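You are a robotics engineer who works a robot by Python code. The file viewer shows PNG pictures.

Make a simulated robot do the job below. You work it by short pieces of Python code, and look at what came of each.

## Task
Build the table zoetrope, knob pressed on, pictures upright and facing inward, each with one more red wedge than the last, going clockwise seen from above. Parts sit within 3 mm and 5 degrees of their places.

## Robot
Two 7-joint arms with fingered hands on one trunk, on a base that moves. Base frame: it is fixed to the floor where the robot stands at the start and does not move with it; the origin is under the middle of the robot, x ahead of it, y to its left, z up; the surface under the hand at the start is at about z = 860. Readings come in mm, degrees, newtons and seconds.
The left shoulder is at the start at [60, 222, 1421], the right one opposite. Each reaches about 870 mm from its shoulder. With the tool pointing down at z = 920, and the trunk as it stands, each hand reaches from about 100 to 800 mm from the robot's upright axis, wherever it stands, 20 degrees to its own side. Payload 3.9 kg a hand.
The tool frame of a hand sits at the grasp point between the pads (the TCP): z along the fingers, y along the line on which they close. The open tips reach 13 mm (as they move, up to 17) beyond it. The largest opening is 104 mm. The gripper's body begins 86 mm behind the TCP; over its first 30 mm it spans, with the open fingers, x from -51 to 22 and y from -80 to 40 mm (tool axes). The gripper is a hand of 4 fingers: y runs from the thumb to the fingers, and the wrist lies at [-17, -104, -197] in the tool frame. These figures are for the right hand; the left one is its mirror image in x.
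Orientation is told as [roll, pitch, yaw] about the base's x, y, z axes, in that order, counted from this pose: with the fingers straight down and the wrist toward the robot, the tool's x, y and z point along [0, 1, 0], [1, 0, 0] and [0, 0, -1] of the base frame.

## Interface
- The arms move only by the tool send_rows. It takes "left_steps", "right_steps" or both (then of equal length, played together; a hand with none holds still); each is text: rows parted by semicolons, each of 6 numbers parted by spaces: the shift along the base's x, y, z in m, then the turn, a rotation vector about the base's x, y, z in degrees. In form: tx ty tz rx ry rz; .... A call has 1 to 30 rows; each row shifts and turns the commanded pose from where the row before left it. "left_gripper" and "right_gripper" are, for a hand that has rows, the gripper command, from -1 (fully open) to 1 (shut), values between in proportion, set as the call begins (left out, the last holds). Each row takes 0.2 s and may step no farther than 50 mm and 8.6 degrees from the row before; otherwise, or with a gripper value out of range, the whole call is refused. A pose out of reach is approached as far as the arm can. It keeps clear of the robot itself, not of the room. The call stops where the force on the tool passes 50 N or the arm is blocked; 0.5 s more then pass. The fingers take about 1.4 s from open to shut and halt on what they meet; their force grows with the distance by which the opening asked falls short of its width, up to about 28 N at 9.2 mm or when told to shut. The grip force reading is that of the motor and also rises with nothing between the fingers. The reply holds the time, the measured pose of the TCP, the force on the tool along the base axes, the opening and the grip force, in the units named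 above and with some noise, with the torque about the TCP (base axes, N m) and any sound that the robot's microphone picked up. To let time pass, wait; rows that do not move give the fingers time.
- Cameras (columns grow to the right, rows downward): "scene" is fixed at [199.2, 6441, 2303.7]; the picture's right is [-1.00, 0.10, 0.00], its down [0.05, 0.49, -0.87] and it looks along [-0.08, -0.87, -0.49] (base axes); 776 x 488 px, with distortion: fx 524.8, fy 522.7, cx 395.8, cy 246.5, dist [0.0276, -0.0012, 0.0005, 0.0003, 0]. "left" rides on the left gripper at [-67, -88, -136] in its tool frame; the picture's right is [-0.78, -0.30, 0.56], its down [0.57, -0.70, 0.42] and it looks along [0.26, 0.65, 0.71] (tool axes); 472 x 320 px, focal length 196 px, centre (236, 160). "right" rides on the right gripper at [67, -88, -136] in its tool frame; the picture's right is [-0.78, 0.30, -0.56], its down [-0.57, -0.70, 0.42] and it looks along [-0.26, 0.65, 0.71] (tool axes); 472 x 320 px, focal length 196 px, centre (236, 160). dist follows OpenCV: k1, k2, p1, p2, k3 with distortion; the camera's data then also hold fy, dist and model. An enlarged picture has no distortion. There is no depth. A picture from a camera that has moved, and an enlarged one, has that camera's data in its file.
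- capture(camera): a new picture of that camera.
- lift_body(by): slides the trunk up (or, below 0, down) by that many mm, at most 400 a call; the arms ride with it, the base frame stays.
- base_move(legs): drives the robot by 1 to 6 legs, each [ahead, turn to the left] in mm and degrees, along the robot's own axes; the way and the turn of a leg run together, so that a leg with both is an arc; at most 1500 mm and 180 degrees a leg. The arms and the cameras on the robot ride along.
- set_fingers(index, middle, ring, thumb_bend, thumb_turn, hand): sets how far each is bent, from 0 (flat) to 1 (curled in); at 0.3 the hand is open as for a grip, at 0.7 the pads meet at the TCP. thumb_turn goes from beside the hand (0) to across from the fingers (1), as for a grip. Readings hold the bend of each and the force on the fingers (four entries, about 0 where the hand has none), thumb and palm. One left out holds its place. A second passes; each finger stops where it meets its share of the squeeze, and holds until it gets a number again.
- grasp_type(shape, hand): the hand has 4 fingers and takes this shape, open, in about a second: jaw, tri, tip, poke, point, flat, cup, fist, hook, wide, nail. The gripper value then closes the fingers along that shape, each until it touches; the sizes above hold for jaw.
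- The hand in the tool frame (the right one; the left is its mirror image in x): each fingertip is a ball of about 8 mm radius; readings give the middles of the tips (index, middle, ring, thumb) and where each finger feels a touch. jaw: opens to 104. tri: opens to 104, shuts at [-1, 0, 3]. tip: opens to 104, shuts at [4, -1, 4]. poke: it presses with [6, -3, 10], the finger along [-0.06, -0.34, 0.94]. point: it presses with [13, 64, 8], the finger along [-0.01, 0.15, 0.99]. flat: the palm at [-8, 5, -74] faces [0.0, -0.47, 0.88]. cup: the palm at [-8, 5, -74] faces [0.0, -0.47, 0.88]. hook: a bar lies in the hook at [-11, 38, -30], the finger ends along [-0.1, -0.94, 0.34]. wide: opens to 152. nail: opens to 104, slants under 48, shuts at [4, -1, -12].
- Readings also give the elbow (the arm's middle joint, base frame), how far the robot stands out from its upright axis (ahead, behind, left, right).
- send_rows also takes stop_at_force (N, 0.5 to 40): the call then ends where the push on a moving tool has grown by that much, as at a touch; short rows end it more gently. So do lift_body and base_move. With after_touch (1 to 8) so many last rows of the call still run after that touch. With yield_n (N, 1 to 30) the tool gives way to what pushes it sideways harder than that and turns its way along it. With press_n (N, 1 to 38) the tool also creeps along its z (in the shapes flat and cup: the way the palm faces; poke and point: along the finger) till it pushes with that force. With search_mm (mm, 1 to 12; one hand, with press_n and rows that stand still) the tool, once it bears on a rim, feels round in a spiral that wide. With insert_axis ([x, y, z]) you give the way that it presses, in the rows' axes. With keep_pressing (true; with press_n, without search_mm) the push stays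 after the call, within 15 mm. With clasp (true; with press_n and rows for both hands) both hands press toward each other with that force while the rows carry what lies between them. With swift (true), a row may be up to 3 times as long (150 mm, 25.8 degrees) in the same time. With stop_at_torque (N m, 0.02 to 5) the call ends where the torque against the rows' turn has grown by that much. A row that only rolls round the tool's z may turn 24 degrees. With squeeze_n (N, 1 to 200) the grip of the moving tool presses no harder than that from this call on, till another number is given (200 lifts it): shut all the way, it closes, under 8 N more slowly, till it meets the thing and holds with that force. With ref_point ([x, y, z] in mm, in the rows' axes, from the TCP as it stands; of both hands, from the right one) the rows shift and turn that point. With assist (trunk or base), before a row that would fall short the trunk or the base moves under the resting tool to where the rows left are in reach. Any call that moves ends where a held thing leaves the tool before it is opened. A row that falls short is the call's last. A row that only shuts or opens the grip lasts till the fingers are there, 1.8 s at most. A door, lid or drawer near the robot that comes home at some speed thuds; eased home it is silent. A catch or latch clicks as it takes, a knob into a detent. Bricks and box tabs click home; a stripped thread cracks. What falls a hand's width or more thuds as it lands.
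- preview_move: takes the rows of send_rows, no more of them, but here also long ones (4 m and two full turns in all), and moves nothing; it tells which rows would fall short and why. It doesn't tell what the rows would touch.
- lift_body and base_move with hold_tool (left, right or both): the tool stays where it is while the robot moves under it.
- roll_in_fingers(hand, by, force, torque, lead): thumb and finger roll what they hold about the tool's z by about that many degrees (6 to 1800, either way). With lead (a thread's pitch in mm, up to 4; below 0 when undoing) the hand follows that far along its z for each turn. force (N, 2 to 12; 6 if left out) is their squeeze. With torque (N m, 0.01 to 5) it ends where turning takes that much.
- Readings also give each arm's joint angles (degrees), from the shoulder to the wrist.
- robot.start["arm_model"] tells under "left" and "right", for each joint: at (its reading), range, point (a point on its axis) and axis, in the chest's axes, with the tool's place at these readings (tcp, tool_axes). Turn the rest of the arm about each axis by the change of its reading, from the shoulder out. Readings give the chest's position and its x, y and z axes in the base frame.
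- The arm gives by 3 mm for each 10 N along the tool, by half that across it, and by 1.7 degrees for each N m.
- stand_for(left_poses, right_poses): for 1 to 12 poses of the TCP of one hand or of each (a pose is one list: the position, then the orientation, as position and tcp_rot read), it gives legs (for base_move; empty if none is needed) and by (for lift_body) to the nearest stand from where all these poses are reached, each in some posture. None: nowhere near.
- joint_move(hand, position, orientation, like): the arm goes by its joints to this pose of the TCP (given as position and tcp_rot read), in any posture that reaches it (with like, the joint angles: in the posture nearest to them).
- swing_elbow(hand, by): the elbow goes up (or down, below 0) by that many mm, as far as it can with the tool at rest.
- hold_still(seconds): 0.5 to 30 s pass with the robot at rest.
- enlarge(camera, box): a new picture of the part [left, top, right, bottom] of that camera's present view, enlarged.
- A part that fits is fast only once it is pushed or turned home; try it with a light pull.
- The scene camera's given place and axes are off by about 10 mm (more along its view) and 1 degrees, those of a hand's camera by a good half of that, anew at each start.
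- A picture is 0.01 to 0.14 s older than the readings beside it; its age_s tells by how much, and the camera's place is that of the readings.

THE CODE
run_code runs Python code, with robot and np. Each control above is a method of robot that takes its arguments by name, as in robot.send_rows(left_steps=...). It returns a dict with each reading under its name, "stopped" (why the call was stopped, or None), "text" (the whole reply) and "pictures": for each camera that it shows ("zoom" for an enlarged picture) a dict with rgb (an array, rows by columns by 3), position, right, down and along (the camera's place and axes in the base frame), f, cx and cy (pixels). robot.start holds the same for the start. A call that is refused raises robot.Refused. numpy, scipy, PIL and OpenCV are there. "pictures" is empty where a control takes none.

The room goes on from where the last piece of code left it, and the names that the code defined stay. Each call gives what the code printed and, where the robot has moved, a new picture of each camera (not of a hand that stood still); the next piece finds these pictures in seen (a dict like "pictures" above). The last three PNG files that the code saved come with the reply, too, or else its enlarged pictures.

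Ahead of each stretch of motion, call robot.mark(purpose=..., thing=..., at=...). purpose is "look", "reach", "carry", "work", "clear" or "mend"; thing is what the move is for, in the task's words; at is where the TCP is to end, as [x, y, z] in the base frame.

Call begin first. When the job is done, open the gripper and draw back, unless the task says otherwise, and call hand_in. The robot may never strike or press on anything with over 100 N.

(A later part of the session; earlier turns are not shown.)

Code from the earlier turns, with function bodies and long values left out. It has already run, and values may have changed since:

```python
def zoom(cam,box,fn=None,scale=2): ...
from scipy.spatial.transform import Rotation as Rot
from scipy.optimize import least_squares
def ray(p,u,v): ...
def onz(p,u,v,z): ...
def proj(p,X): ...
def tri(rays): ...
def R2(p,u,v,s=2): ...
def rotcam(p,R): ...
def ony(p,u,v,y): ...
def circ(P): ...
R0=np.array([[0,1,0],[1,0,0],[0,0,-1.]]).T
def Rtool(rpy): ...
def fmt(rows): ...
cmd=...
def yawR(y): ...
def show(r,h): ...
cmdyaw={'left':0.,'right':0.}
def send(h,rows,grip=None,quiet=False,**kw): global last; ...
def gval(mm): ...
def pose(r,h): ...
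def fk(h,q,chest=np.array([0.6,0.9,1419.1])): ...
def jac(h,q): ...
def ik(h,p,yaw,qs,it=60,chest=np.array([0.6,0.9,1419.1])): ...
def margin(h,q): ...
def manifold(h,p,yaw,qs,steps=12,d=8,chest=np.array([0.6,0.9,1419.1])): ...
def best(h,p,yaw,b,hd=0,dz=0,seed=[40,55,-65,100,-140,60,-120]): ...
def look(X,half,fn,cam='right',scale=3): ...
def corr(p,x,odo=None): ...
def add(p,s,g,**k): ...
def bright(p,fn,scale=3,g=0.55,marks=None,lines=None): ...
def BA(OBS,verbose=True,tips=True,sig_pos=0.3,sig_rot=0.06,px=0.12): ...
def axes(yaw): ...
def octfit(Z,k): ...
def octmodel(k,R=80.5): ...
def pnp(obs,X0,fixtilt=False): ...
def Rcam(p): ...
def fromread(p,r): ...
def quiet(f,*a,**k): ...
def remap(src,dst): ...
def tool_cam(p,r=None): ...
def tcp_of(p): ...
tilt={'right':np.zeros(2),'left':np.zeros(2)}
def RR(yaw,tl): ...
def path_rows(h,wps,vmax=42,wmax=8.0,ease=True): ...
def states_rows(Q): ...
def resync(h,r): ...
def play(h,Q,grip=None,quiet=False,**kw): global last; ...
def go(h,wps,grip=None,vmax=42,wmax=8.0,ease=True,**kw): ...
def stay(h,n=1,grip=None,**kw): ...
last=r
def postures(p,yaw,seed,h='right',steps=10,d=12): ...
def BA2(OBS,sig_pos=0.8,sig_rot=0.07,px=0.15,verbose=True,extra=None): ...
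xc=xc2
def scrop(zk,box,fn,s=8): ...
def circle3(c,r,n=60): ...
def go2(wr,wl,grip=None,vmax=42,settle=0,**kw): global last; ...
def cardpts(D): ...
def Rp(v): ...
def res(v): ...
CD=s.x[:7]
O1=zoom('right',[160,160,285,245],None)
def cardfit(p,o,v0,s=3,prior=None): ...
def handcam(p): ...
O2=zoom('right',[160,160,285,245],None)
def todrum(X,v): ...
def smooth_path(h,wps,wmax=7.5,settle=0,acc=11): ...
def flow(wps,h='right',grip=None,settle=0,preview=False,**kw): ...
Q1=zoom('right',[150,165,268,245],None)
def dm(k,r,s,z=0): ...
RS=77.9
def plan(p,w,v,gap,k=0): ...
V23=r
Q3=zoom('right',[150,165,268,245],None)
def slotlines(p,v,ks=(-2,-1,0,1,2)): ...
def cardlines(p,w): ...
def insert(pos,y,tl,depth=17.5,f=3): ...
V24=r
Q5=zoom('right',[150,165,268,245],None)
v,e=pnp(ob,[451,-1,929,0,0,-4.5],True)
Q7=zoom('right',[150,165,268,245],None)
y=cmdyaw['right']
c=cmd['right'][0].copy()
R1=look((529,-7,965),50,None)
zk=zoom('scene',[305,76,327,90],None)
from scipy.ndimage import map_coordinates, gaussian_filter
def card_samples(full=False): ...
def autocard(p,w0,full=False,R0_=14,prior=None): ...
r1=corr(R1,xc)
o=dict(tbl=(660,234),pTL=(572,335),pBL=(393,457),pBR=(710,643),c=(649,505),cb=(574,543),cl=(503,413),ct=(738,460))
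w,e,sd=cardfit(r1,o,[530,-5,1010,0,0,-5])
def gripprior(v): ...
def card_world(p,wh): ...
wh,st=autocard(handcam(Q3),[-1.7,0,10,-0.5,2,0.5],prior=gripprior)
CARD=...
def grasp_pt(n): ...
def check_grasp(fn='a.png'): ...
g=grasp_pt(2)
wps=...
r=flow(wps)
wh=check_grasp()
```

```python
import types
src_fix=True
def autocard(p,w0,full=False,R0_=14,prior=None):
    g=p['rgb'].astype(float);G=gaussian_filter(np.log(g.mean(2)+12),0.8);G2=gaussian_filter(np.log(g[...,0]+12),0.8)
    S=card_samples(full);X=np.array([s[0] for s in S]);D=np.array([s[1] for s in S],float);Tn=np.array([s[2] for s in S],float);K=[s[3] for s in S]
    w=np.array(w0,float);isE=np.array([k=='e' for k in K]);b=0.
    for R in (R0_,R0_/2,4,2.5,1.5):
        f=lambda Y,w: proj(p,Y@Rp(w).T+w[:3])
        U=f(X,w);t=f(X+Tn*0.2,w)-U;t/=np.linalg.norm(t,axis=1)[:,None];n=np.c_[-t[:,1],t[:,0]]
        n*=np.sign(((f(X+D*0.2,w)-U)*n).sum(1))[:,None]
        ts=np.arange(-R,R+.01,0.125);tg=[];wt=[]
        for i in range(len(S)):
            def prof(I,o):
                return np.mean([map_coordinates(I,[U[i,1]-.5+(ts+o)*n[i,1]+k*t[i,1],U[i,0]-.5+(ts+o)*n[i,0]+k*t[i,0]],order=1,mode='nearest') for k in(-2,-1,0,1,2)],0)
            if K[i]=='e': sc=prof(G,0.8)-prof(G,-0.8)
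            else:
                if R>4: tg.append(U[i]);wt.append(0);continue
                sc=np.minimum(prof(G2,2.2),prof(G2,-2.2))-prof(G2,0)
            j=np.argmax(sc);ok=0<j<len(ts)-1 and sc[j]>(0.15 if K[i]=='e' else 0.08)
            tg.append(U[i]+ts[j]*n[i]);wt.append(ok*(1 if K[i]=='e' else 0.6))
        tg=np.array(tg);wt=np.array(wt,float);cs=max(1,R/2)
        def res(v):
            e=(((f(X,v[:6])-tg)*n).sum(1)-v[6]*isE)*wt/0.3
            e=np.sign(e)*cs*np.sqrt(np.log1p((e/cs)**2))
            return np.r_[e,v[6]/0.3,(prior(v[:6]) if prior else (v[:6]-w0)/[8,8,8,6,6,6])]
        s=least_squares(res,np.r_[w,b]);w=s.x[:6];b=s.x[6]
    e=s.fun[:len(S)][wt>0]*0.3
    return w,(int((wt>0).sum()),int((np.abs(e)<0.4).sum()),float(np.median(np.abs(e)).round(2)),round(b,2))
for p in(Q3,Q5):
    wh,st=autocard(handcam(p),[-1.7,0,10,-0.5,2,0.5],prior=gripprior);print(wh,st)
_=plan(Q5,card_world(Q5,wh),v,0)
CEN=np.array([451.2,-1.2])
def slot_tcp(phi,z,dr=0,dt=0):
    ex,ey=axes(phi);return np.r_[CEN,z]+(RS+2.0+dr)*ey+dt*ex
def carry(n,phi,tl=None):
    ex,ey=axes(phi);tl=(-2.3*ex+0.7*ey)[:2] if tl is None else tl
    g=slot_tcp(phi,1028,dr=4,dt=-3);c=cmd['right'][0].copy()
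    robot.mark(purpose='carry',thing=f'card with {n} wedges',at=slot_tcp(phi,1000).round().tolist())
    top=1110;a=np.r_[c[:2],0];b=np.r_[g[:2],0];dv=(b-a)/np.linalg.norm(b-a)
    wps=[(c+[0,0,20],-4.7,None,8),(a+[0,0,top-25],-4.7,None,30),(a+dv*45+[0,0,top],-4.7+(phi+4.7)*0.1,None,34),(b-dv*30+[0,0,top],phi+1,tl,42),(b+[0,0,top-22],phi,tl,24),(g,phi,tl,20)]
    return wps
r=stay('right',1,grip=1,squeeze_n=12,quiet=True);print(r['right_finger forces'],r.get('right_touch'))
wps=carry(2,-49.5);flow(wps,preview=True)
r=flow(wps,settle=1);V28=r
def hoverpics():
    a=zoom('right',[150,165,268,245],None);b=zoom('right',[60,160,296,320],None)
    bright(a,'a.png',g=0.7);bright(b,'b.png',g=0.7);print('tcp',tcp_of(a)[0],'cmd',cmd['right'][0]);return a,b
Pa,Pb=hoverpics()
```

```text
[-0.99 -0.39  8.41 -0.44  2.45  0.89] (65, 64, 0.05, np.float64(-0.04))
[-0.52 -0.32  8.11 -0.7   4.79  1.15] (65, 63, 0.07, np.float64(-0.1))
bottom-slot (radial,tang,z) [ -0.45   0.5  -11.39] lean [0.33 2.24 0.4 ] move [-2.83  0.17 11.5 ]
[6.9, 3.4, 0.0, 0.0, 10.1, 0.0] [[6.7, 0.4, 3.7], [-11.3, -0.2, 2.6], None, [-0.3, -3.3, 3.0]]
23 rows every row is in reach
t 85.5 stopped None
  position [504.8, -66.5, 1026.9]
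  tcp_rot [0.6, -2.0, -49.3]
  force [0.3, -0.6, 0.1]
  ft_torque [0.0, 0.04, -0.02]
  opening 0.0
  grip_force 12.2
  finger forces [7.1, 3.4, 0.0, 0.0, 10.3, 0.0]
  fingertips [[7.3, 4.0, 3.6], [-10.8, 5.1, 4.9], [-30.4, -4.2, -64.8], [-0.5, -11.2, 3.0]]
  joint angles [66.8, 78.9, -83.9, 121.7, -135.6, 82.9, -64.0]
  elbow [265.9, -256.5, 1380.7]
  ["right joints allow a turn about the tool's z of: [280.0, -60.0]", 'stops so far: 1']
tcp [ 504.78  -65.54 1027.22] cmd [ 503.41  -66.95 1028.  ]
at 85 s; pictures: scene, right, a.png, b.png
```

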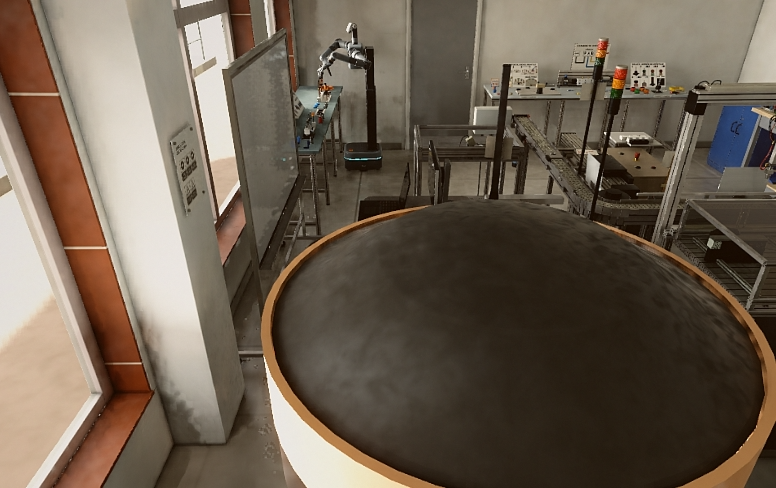

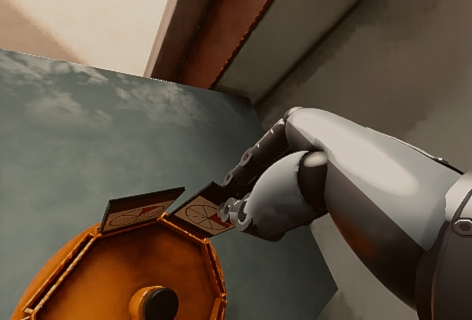

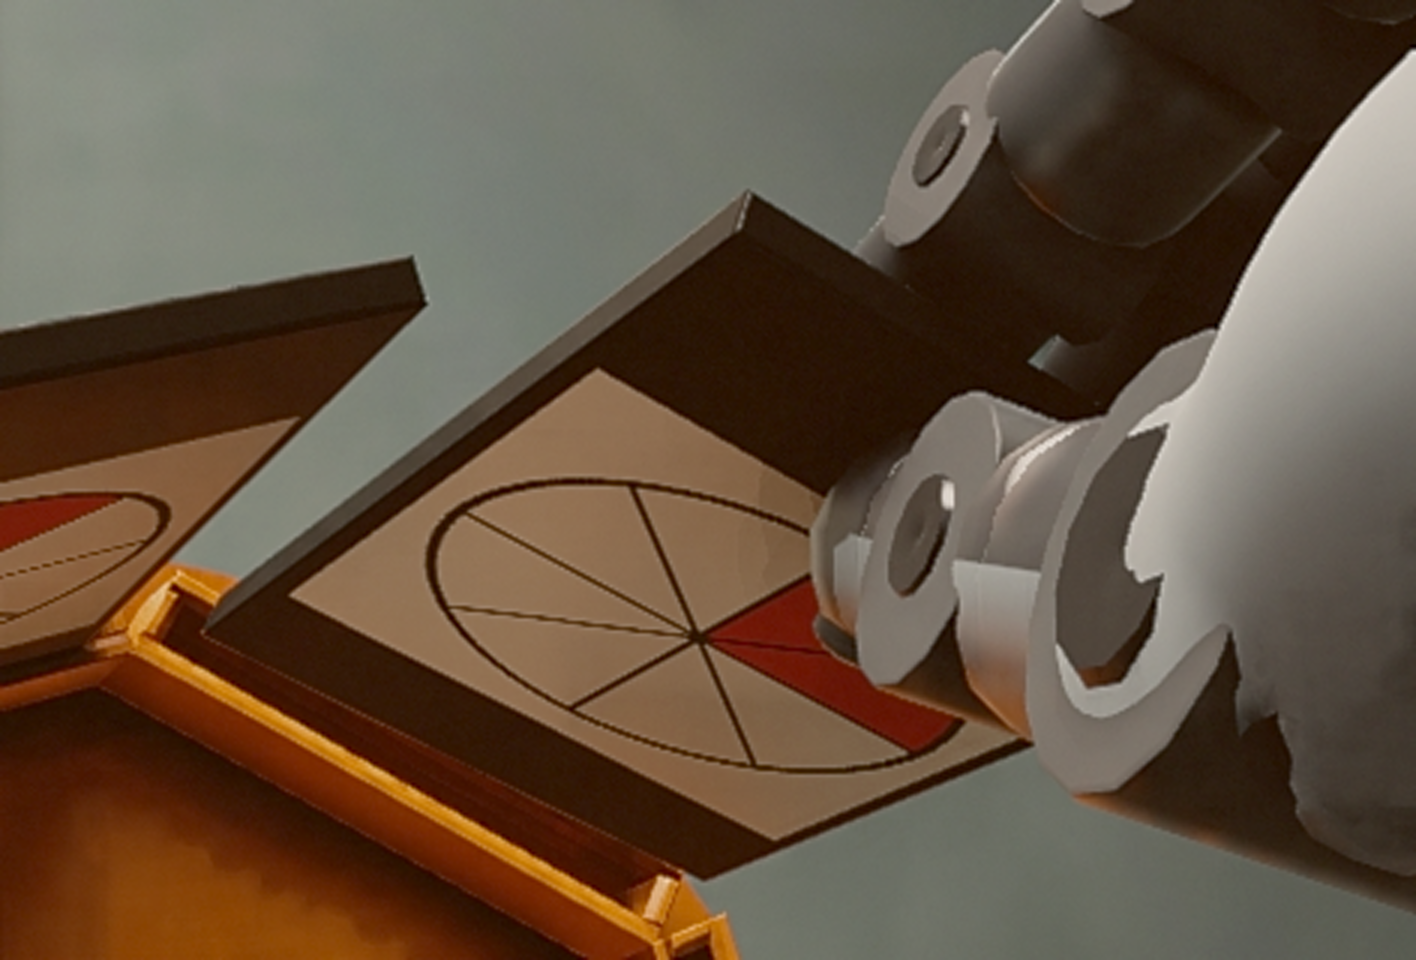

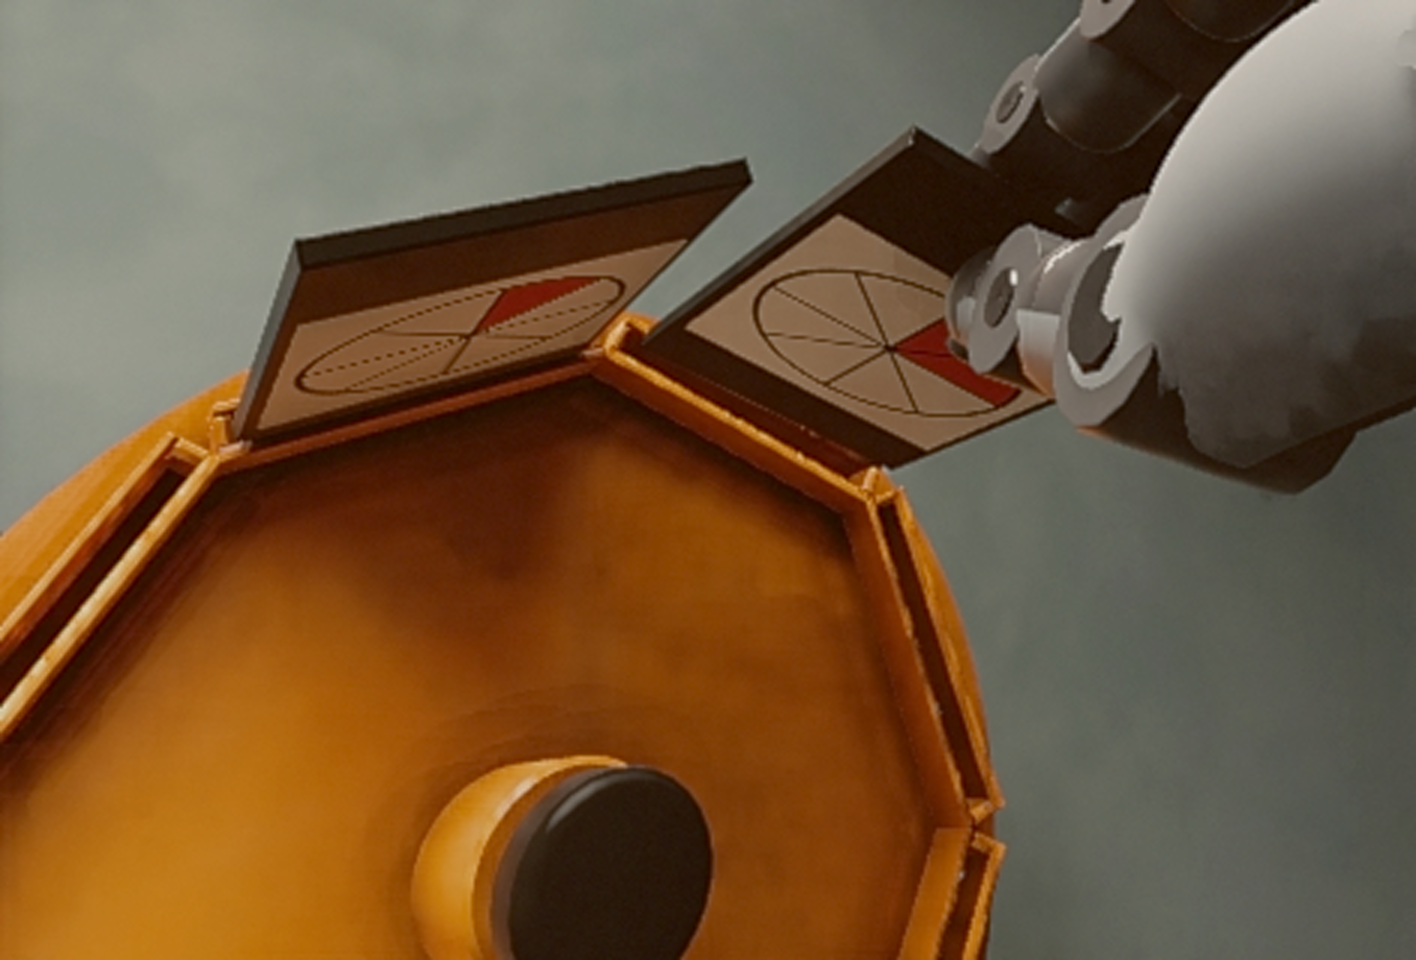

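```python
CD0=CD.copy();CD=CD0*56/CD0[0];CP=cardpts(CD);CH=93.7
def fitheld(p,r):
    ft=np.array(r['right_fingertips']);mid=((ft[0,1]+ft[1,1])/2+ft[3,1])/2
    pr=lambda v: np.r_[((Rp(v)@[0,0,-(v[2]+3.6)]+v[:3])[0]-mid)/0.4,(v-np.array([-1.5,0,10,0,1.5,0.5]))/8]
    wh,st=autocard(handcam(p),[mid+0.5,0,9,-0.7,2,0.8],R0_=20,prior=pr)
    print('in hand',wh,st,'grip level',(Rp(wh)@[0,0,-(wh[2]+3.6)]+wh[:3])[0].round(2),'tips',round(mid,2));return wh
wh=fitheld(Q5,V24);_=plan(Q5,card_world(Q5,wh),v,0);fitheld(Q3,V23)
def fitdrum(a,b,pa,pb,phi):
    """pa,pb: {(k,'oL'|'oR'|'iL'|'iR'):(u,v)} in the 3x pictures"""
    M=dict(oL=(82.3,30.5),oR=(82.3,-30.5),iL=(74,30.6),iR=(74,-30.6));ob=[]
    for p,d in((a,pa),(b,pb)):
        q=corr(p,xc)
        for (k,n),(u,w) in d.items(): ob.append((q,u/3,w/3,dm(k,*M[n])))
    def res(v):
        e=[(proj(p,Rp(v)@m+v[:3])[0]-[u,w])*196/p['f']/0.2 for p,u,w,m in ob]
        return np.r_[np.ravel(e),v[3:5]/0.4,(v[2]-928.6)/1.2]
    s=least_squares(res,[451,-1,928.6,0,0,phi]);print('drum',s.x,'max res px',(np.abs(s.fun[:-3]).max()*0.2).round(2));return s.x
def plan(p,w,v,gap,k=0):
    tcp,_=tcp_of(p);Rw=Rp(w);B=Rw@[0,0,-CH]+w[:3]
    Rg=yawR(v[5]+45*k).as_matrix();S=Rp(v)@dm(k,RS,0)+v[:3]
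    dR=Rg@Rw.T;new=S+[0,0,gap]+dR@(tcp-B)
    Rn=Rot.from_matrix(dR)*RR(cmdyaw['right'],tilt['right'])
    y=Rn.as_euler('xyz',degrees=True)[2];tl=(Rn*yawR(y).inv()).as_rotvec(degrees=True)[:2]
    print('bottom-slot (radial,tang,z)',Rg.T@(B-S),'lean',Rot.from_matrix(Rg.T@Rw).as_rotvec(degrees=True),'move',new-tcp)
    return cmd['right'][0]+new-tcp,y,tl
wh=fitheld(Pa,V28)
v=fitdrum(Pa,Pb,{(0,'oL'):(174,568),(0,'oR'):(684,871),(-1,'oL'):(724,912),(0,'iL'):(133,646),(0,'iR'):(664,943)},
 {(2,'oR'):(169,434),(1,'iL'):(217,457),(-1,'oR'):(1004,805),(-2,'oL'):(1006,846),(-1,'iR'):(973,828)},-49.5)
w=card_world(Pa,wh);pos,y,tl=plan(Pa,w,v,4)
q=corr(Pa,xc);bright(Pa,'a.png',g=0.7,lines=slotlines(q,v)+cardlines(q,w))
```

```text
in hand [-0.93 -0.62  8.94 -0.97  4.15  1.08] (75, 73, 0.09, np.float64(0.1)) grip level -1.84 tips -1.85
bottom-slot (radial,tang,z) [  0.08  -0.24 -12.32] lean [0.06 1.61 0.31] move [-2.42  0.49 12.4 ]
in hand [-1.11 -0.83  8.72 -0.68  1.93  0.83] (73, 72, 0.08, np.float64(0.15)) grip level -1.52 tips -1.55
in hand [-1.77 -0.96  9.87  1.01  4.65  3.82] (73, 73, 0.07, np.float64(0.05)) grip level -2.86 tips -3.32
drum [452.61  -1.44 930.02  -0.     0.98 -49.74] max res px 0.59
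bottom-slot (radial,tang,z) [-1.51 -0.13 14.27] lean [1.65 2.46 4.39] move [  0.31   3.05 -10.07]
at 85 s; pictures: a.png
```

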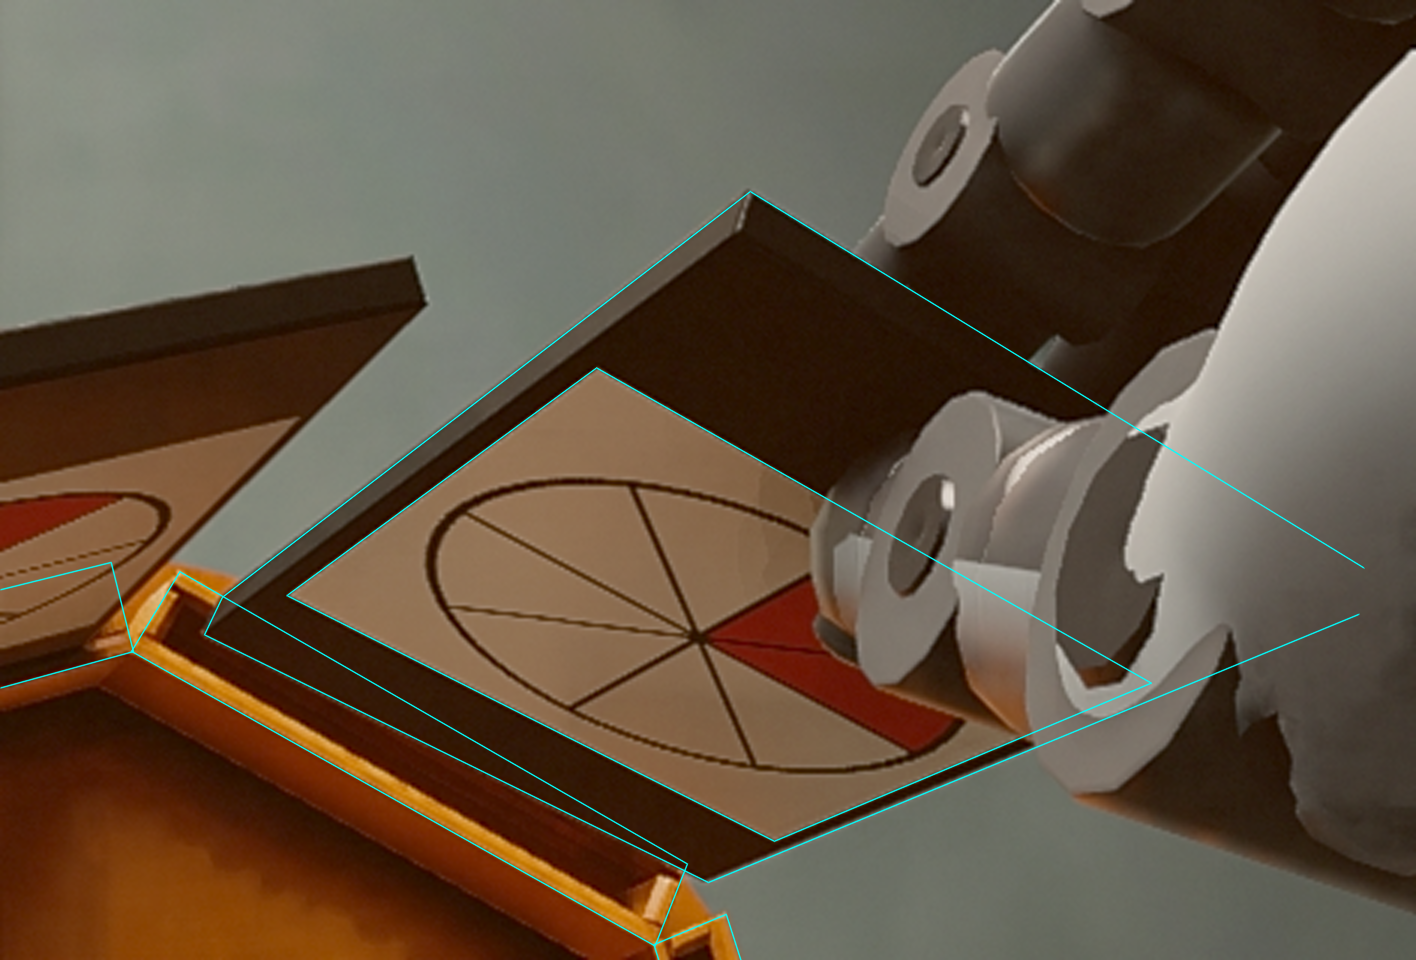

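```python
r=flow([(pos,y,tl,6)],settle=1,quiet=True);V29=r;print(r['right_force'],r['stopped'])
Pc,Pd=hoverpics()
```

```text
[0.1, -0.6, 0.3] None
tcp [ 505.4   -63.36 1017.17] cmd [ 503.72  -63.9  1017.93]
at 86 s; pictures: scene, right, a.png, b.png
```

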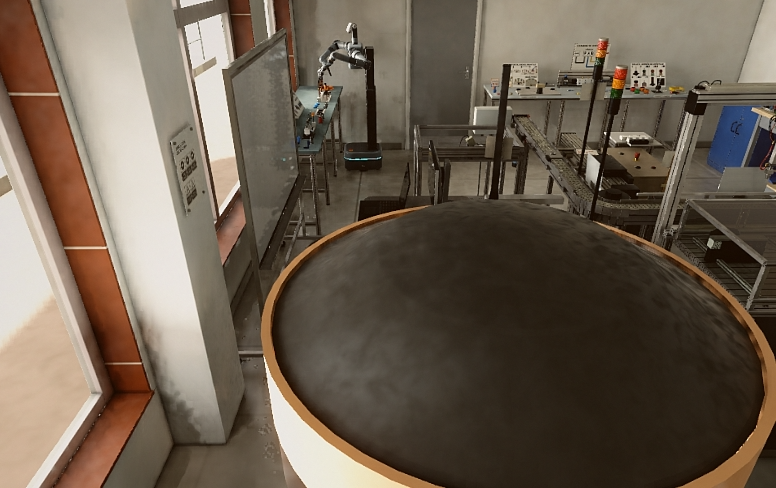

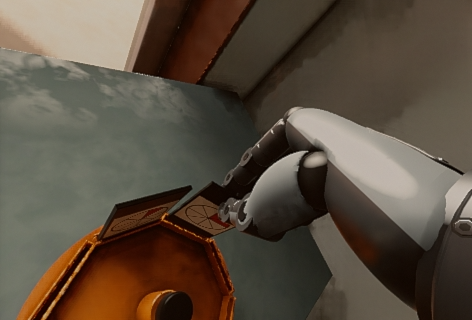

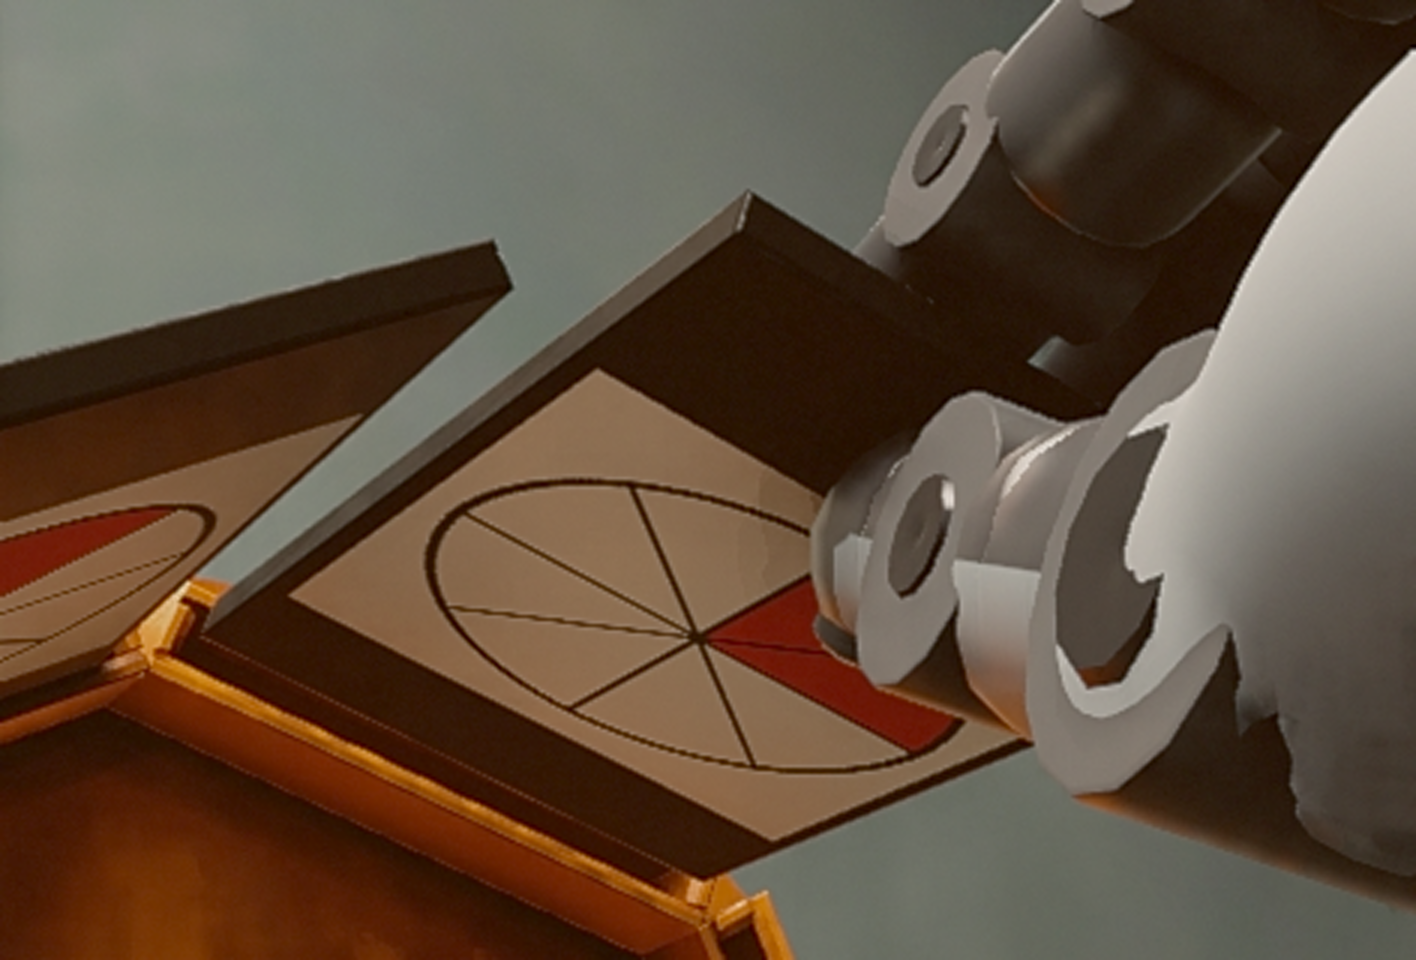

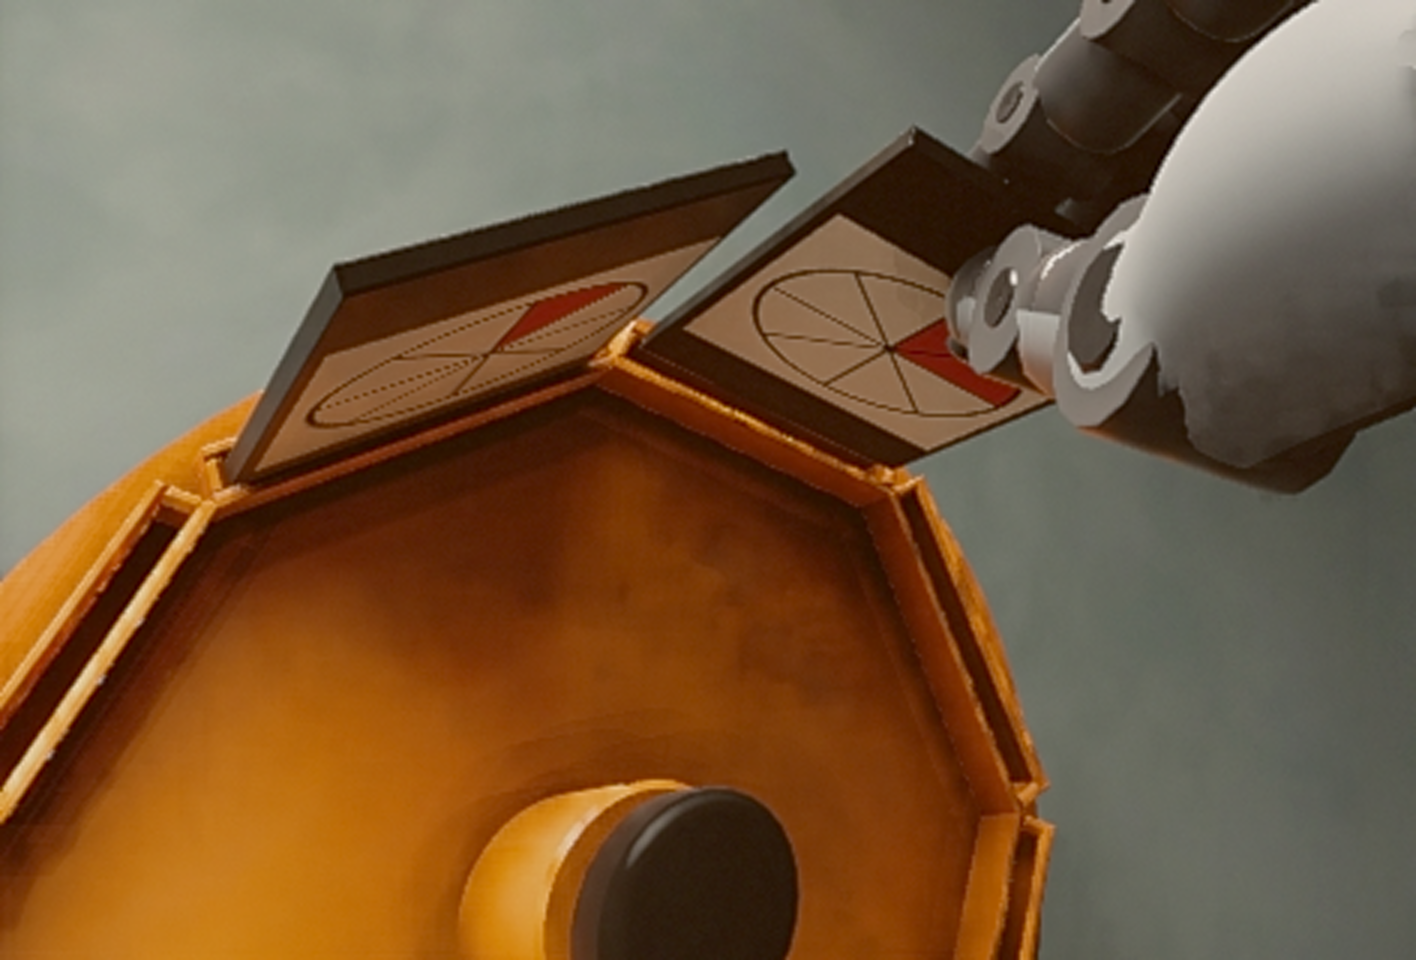

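```python
wh=fitheld(Pc,V29)
v=fitdrum(Pc,Pd,{(0,'oL'):(190,580),(-1,'oL'):(767,891),(0,'iL'):(150,661),(0,'iR'):(706,923)},
 {(2,'oR'):(158,480),(1,'iL'):(210,507),(-1,'oR'):(1049,783),(-2,'oL'):(1055,826),(-1,'iR'):(1019,808)},-49.5)
w=card_world(Pc,wh);pos,y,tl=plan(Pc,w,v,1)
```

```text
in hand [-1.8  -0.96  9.91  1.06  4.7   3.87] (73, 73, 0.07, np.float64(0.03)) grip level -2.9 tips -3.32
drum [452.51  -2.2  929.07  -0.13   0.55 -49.62] max res px 0.71
bottom-slot (radial,tang,z) [0.08 0.21 4.5 ] lean [ 0.08  0.16 -0.32] move [-0.26  0.18 -3.49]
at 86 s; pictures: none, as the robot has not moved
```

```python
def insert(pos,y,tl,depth=16.5,f=3):
    S0=np.r_[cmd['right'][0],cmdyaw['right'],tilt['right']];S1=np.r_[pos,y,tl]
    zoff=S0[2]-last['right_position'][2]
    n=int(np.ceil(depth/3.2))
    Q=[S0,S1+[0,0,1,0,0,0]]+[S1-[0,0,depth*i/n,0,0,0] for i in range(1,n+1)]
    r=play('right',np.array(Q),stop_at_force=f,quiet=True)
    if r['stopped']:
        cmd['right'][0]=np.r_[pos[:2],r['right_position'][2]+zoff];cmdyaw['right']=y;tilt['right']=np.array(tl)
    print('went below the lip by',round(pos[2]-1-cmd['right'][0][2],1),'force',r['right_force'],'|',r['stopped'] and r['stopped'][:60])
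    return r
cen_rel=v[:2]-tcp_of(Pc)[0][:2];cen_cmd=cmd['right'][0][:2]+cen_rel;print(cen_cmd)
r=insert(pos,y,tl);V30=r
Pe,Pf=hoverpics()
wh=fitheld(Pe,r);print(card_world(Pe,wh))
```

```text
[450.82  -2.74]
went below the lip by 12.1 force [0.5, 0.6, 0.9] | stopped in row 7 (right hand): the force on the tool changed
tcp [505.19 -63.18 999.68] cmd [ 503.46  -63.71 1001.33]
in hand [-1.35 -0.92  9.84  0.7   5.02  3.8 ] (73, 73, 0.08, np.float64(-0.02)) grip level -2.53 tips -2.88
[ 503.35  -61.9  1009.4     0.16    0.67  -50.02]
at 89 s; pictures: scene, right, a.png, b.png
```

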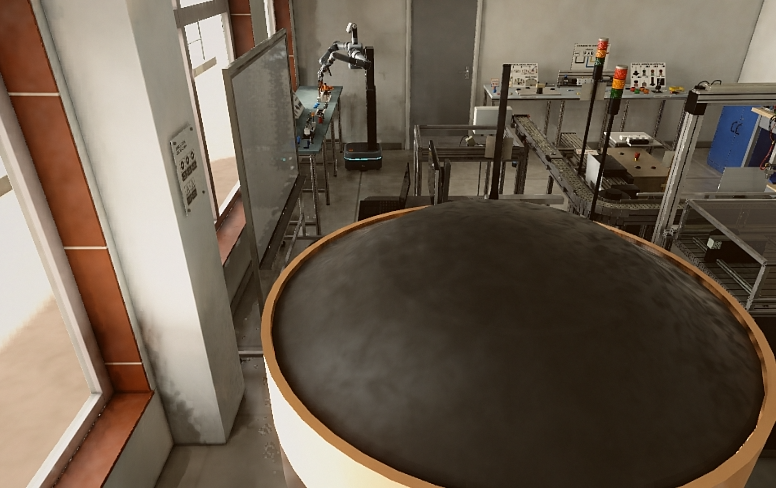

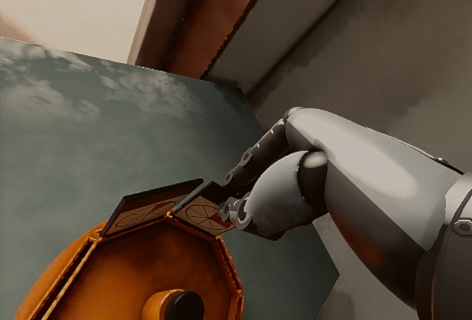

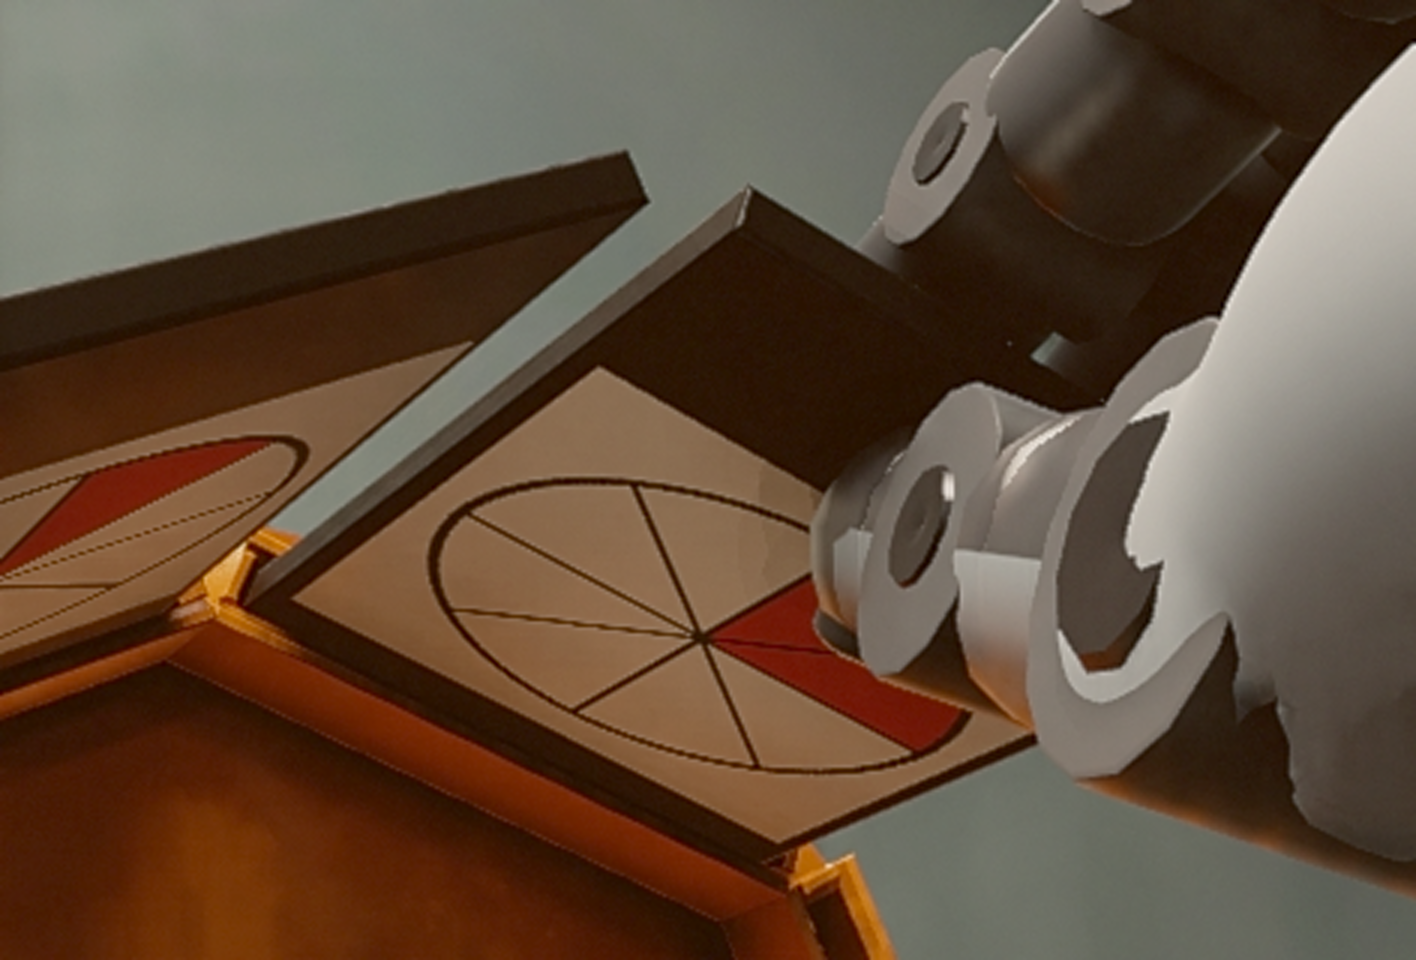

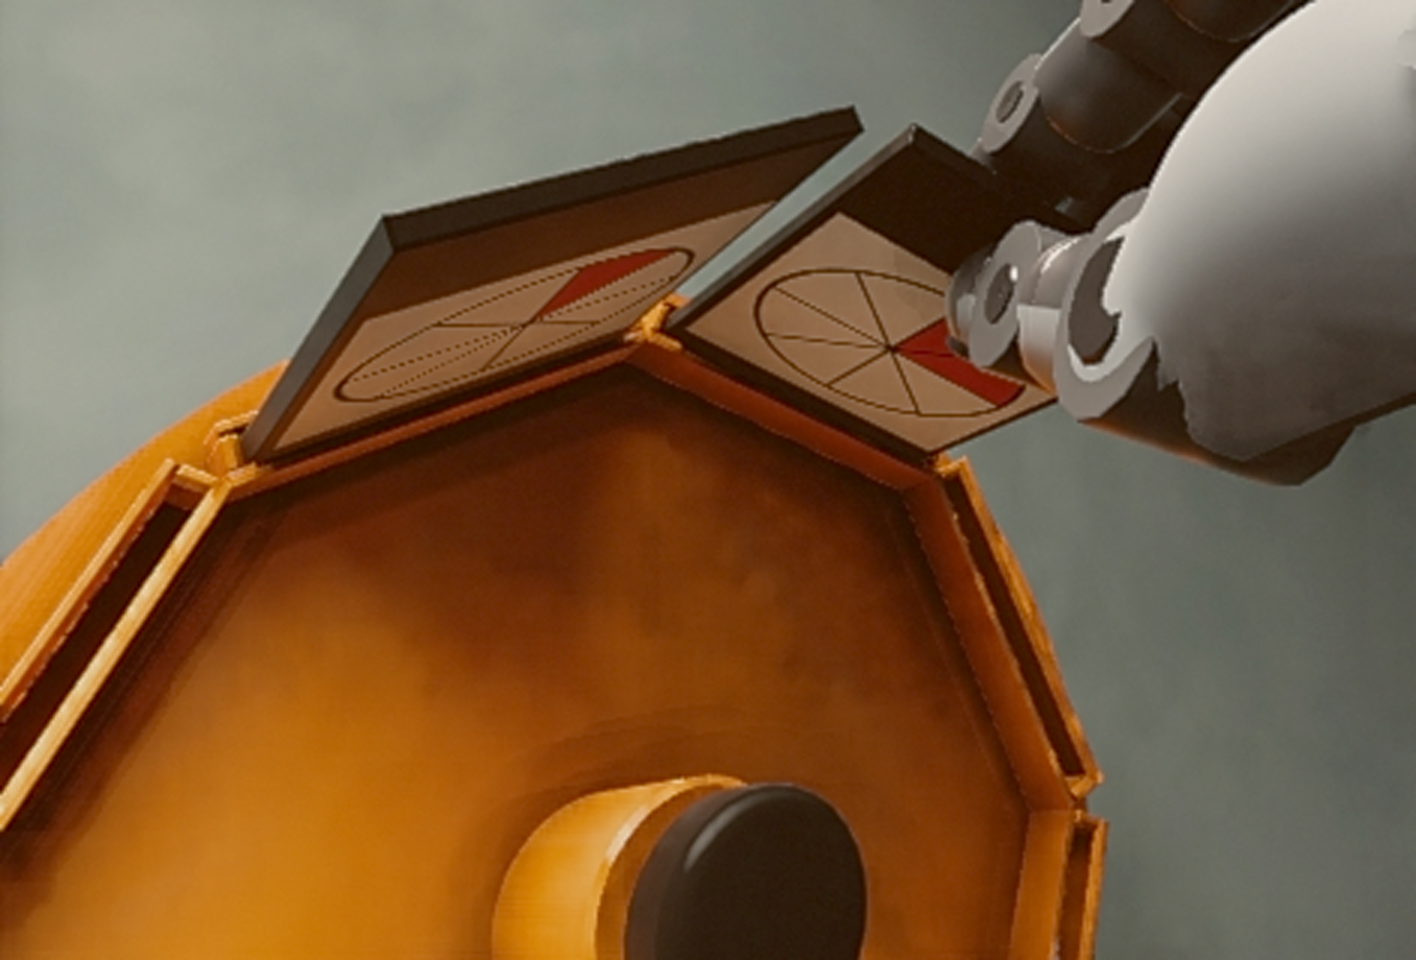

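```python
def sweep(cen,ang=45,n=9,**kw):
    S=np.r_[cmd['right'][0],cmdyaw['right'],tilt['right']]
    w_=np.ones(n);w_[0]=0.45;w_[-1]=0.35;w_[-2]=0.8;A=np.r_[0,np.cumsum(w_)]/w_.sum()*ang;Q=[]
    for a in A:
        R=yawR(a).as_matrix()[:2,:2]
        Q.append(np.r_[cen+R@(S[:2]-cen),S[2]+(0.4 if a else 0),S[3]+a,R@S[4:6]])
    return play('right',np.array(Q),**kw)
robot.mark(purpose='work',thing='drum',at=[531,-9,1001])
r=sweep(cen_cmd,stop_at_force=5);V31=r
Pg,Ph=hoverpics()
wh=fitheld(Pg,r);print(card_world(Pg,wh))
```

```text
t 91.7 stopped None
  position [532.0, -8.6, 1000.2]
  tcp_rot [-1.3, -4.7, -8.7]
  force [-0.9, 0.0, -0.1]
  ft_torque [0.02, 0.02, -0.01]
  opening 0.0
  grip_force 11.8
  finger forces [7.5, 4.1, 0.1, 0.0, 11.7, 0.0]
  fingertips [[6.8, 4.0, 5.5], [-10.8, 5.1, 4.9], [-30.4, -4.2, -64.8], [-0.2, -10.3, 3.0]]
  joint angles [68.1, 77.5, -89.6, 121.5, -147.8, 57.9, -89.1]
  elbow [276.4, -255.8, 1378.7]
  ["right joints allow a turn about the tool's z of: [320.0, -40.0]", 'stops so far: 1']
tcp [530.96  -7.78 999.43] cmd [ 531.16   -8.63 1001.73]
in hand [-1.33 -0.85  9.64  0.37  5.09  3.16] (74, 73, 0.09, np.float64(0.1)) grip level -2.5 tips -2.88
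[ 528.79   -8.09 1008.94   -0.83    0.56   -5.67]
at 92 s; pictures: scene, right, a.png, b.png
```

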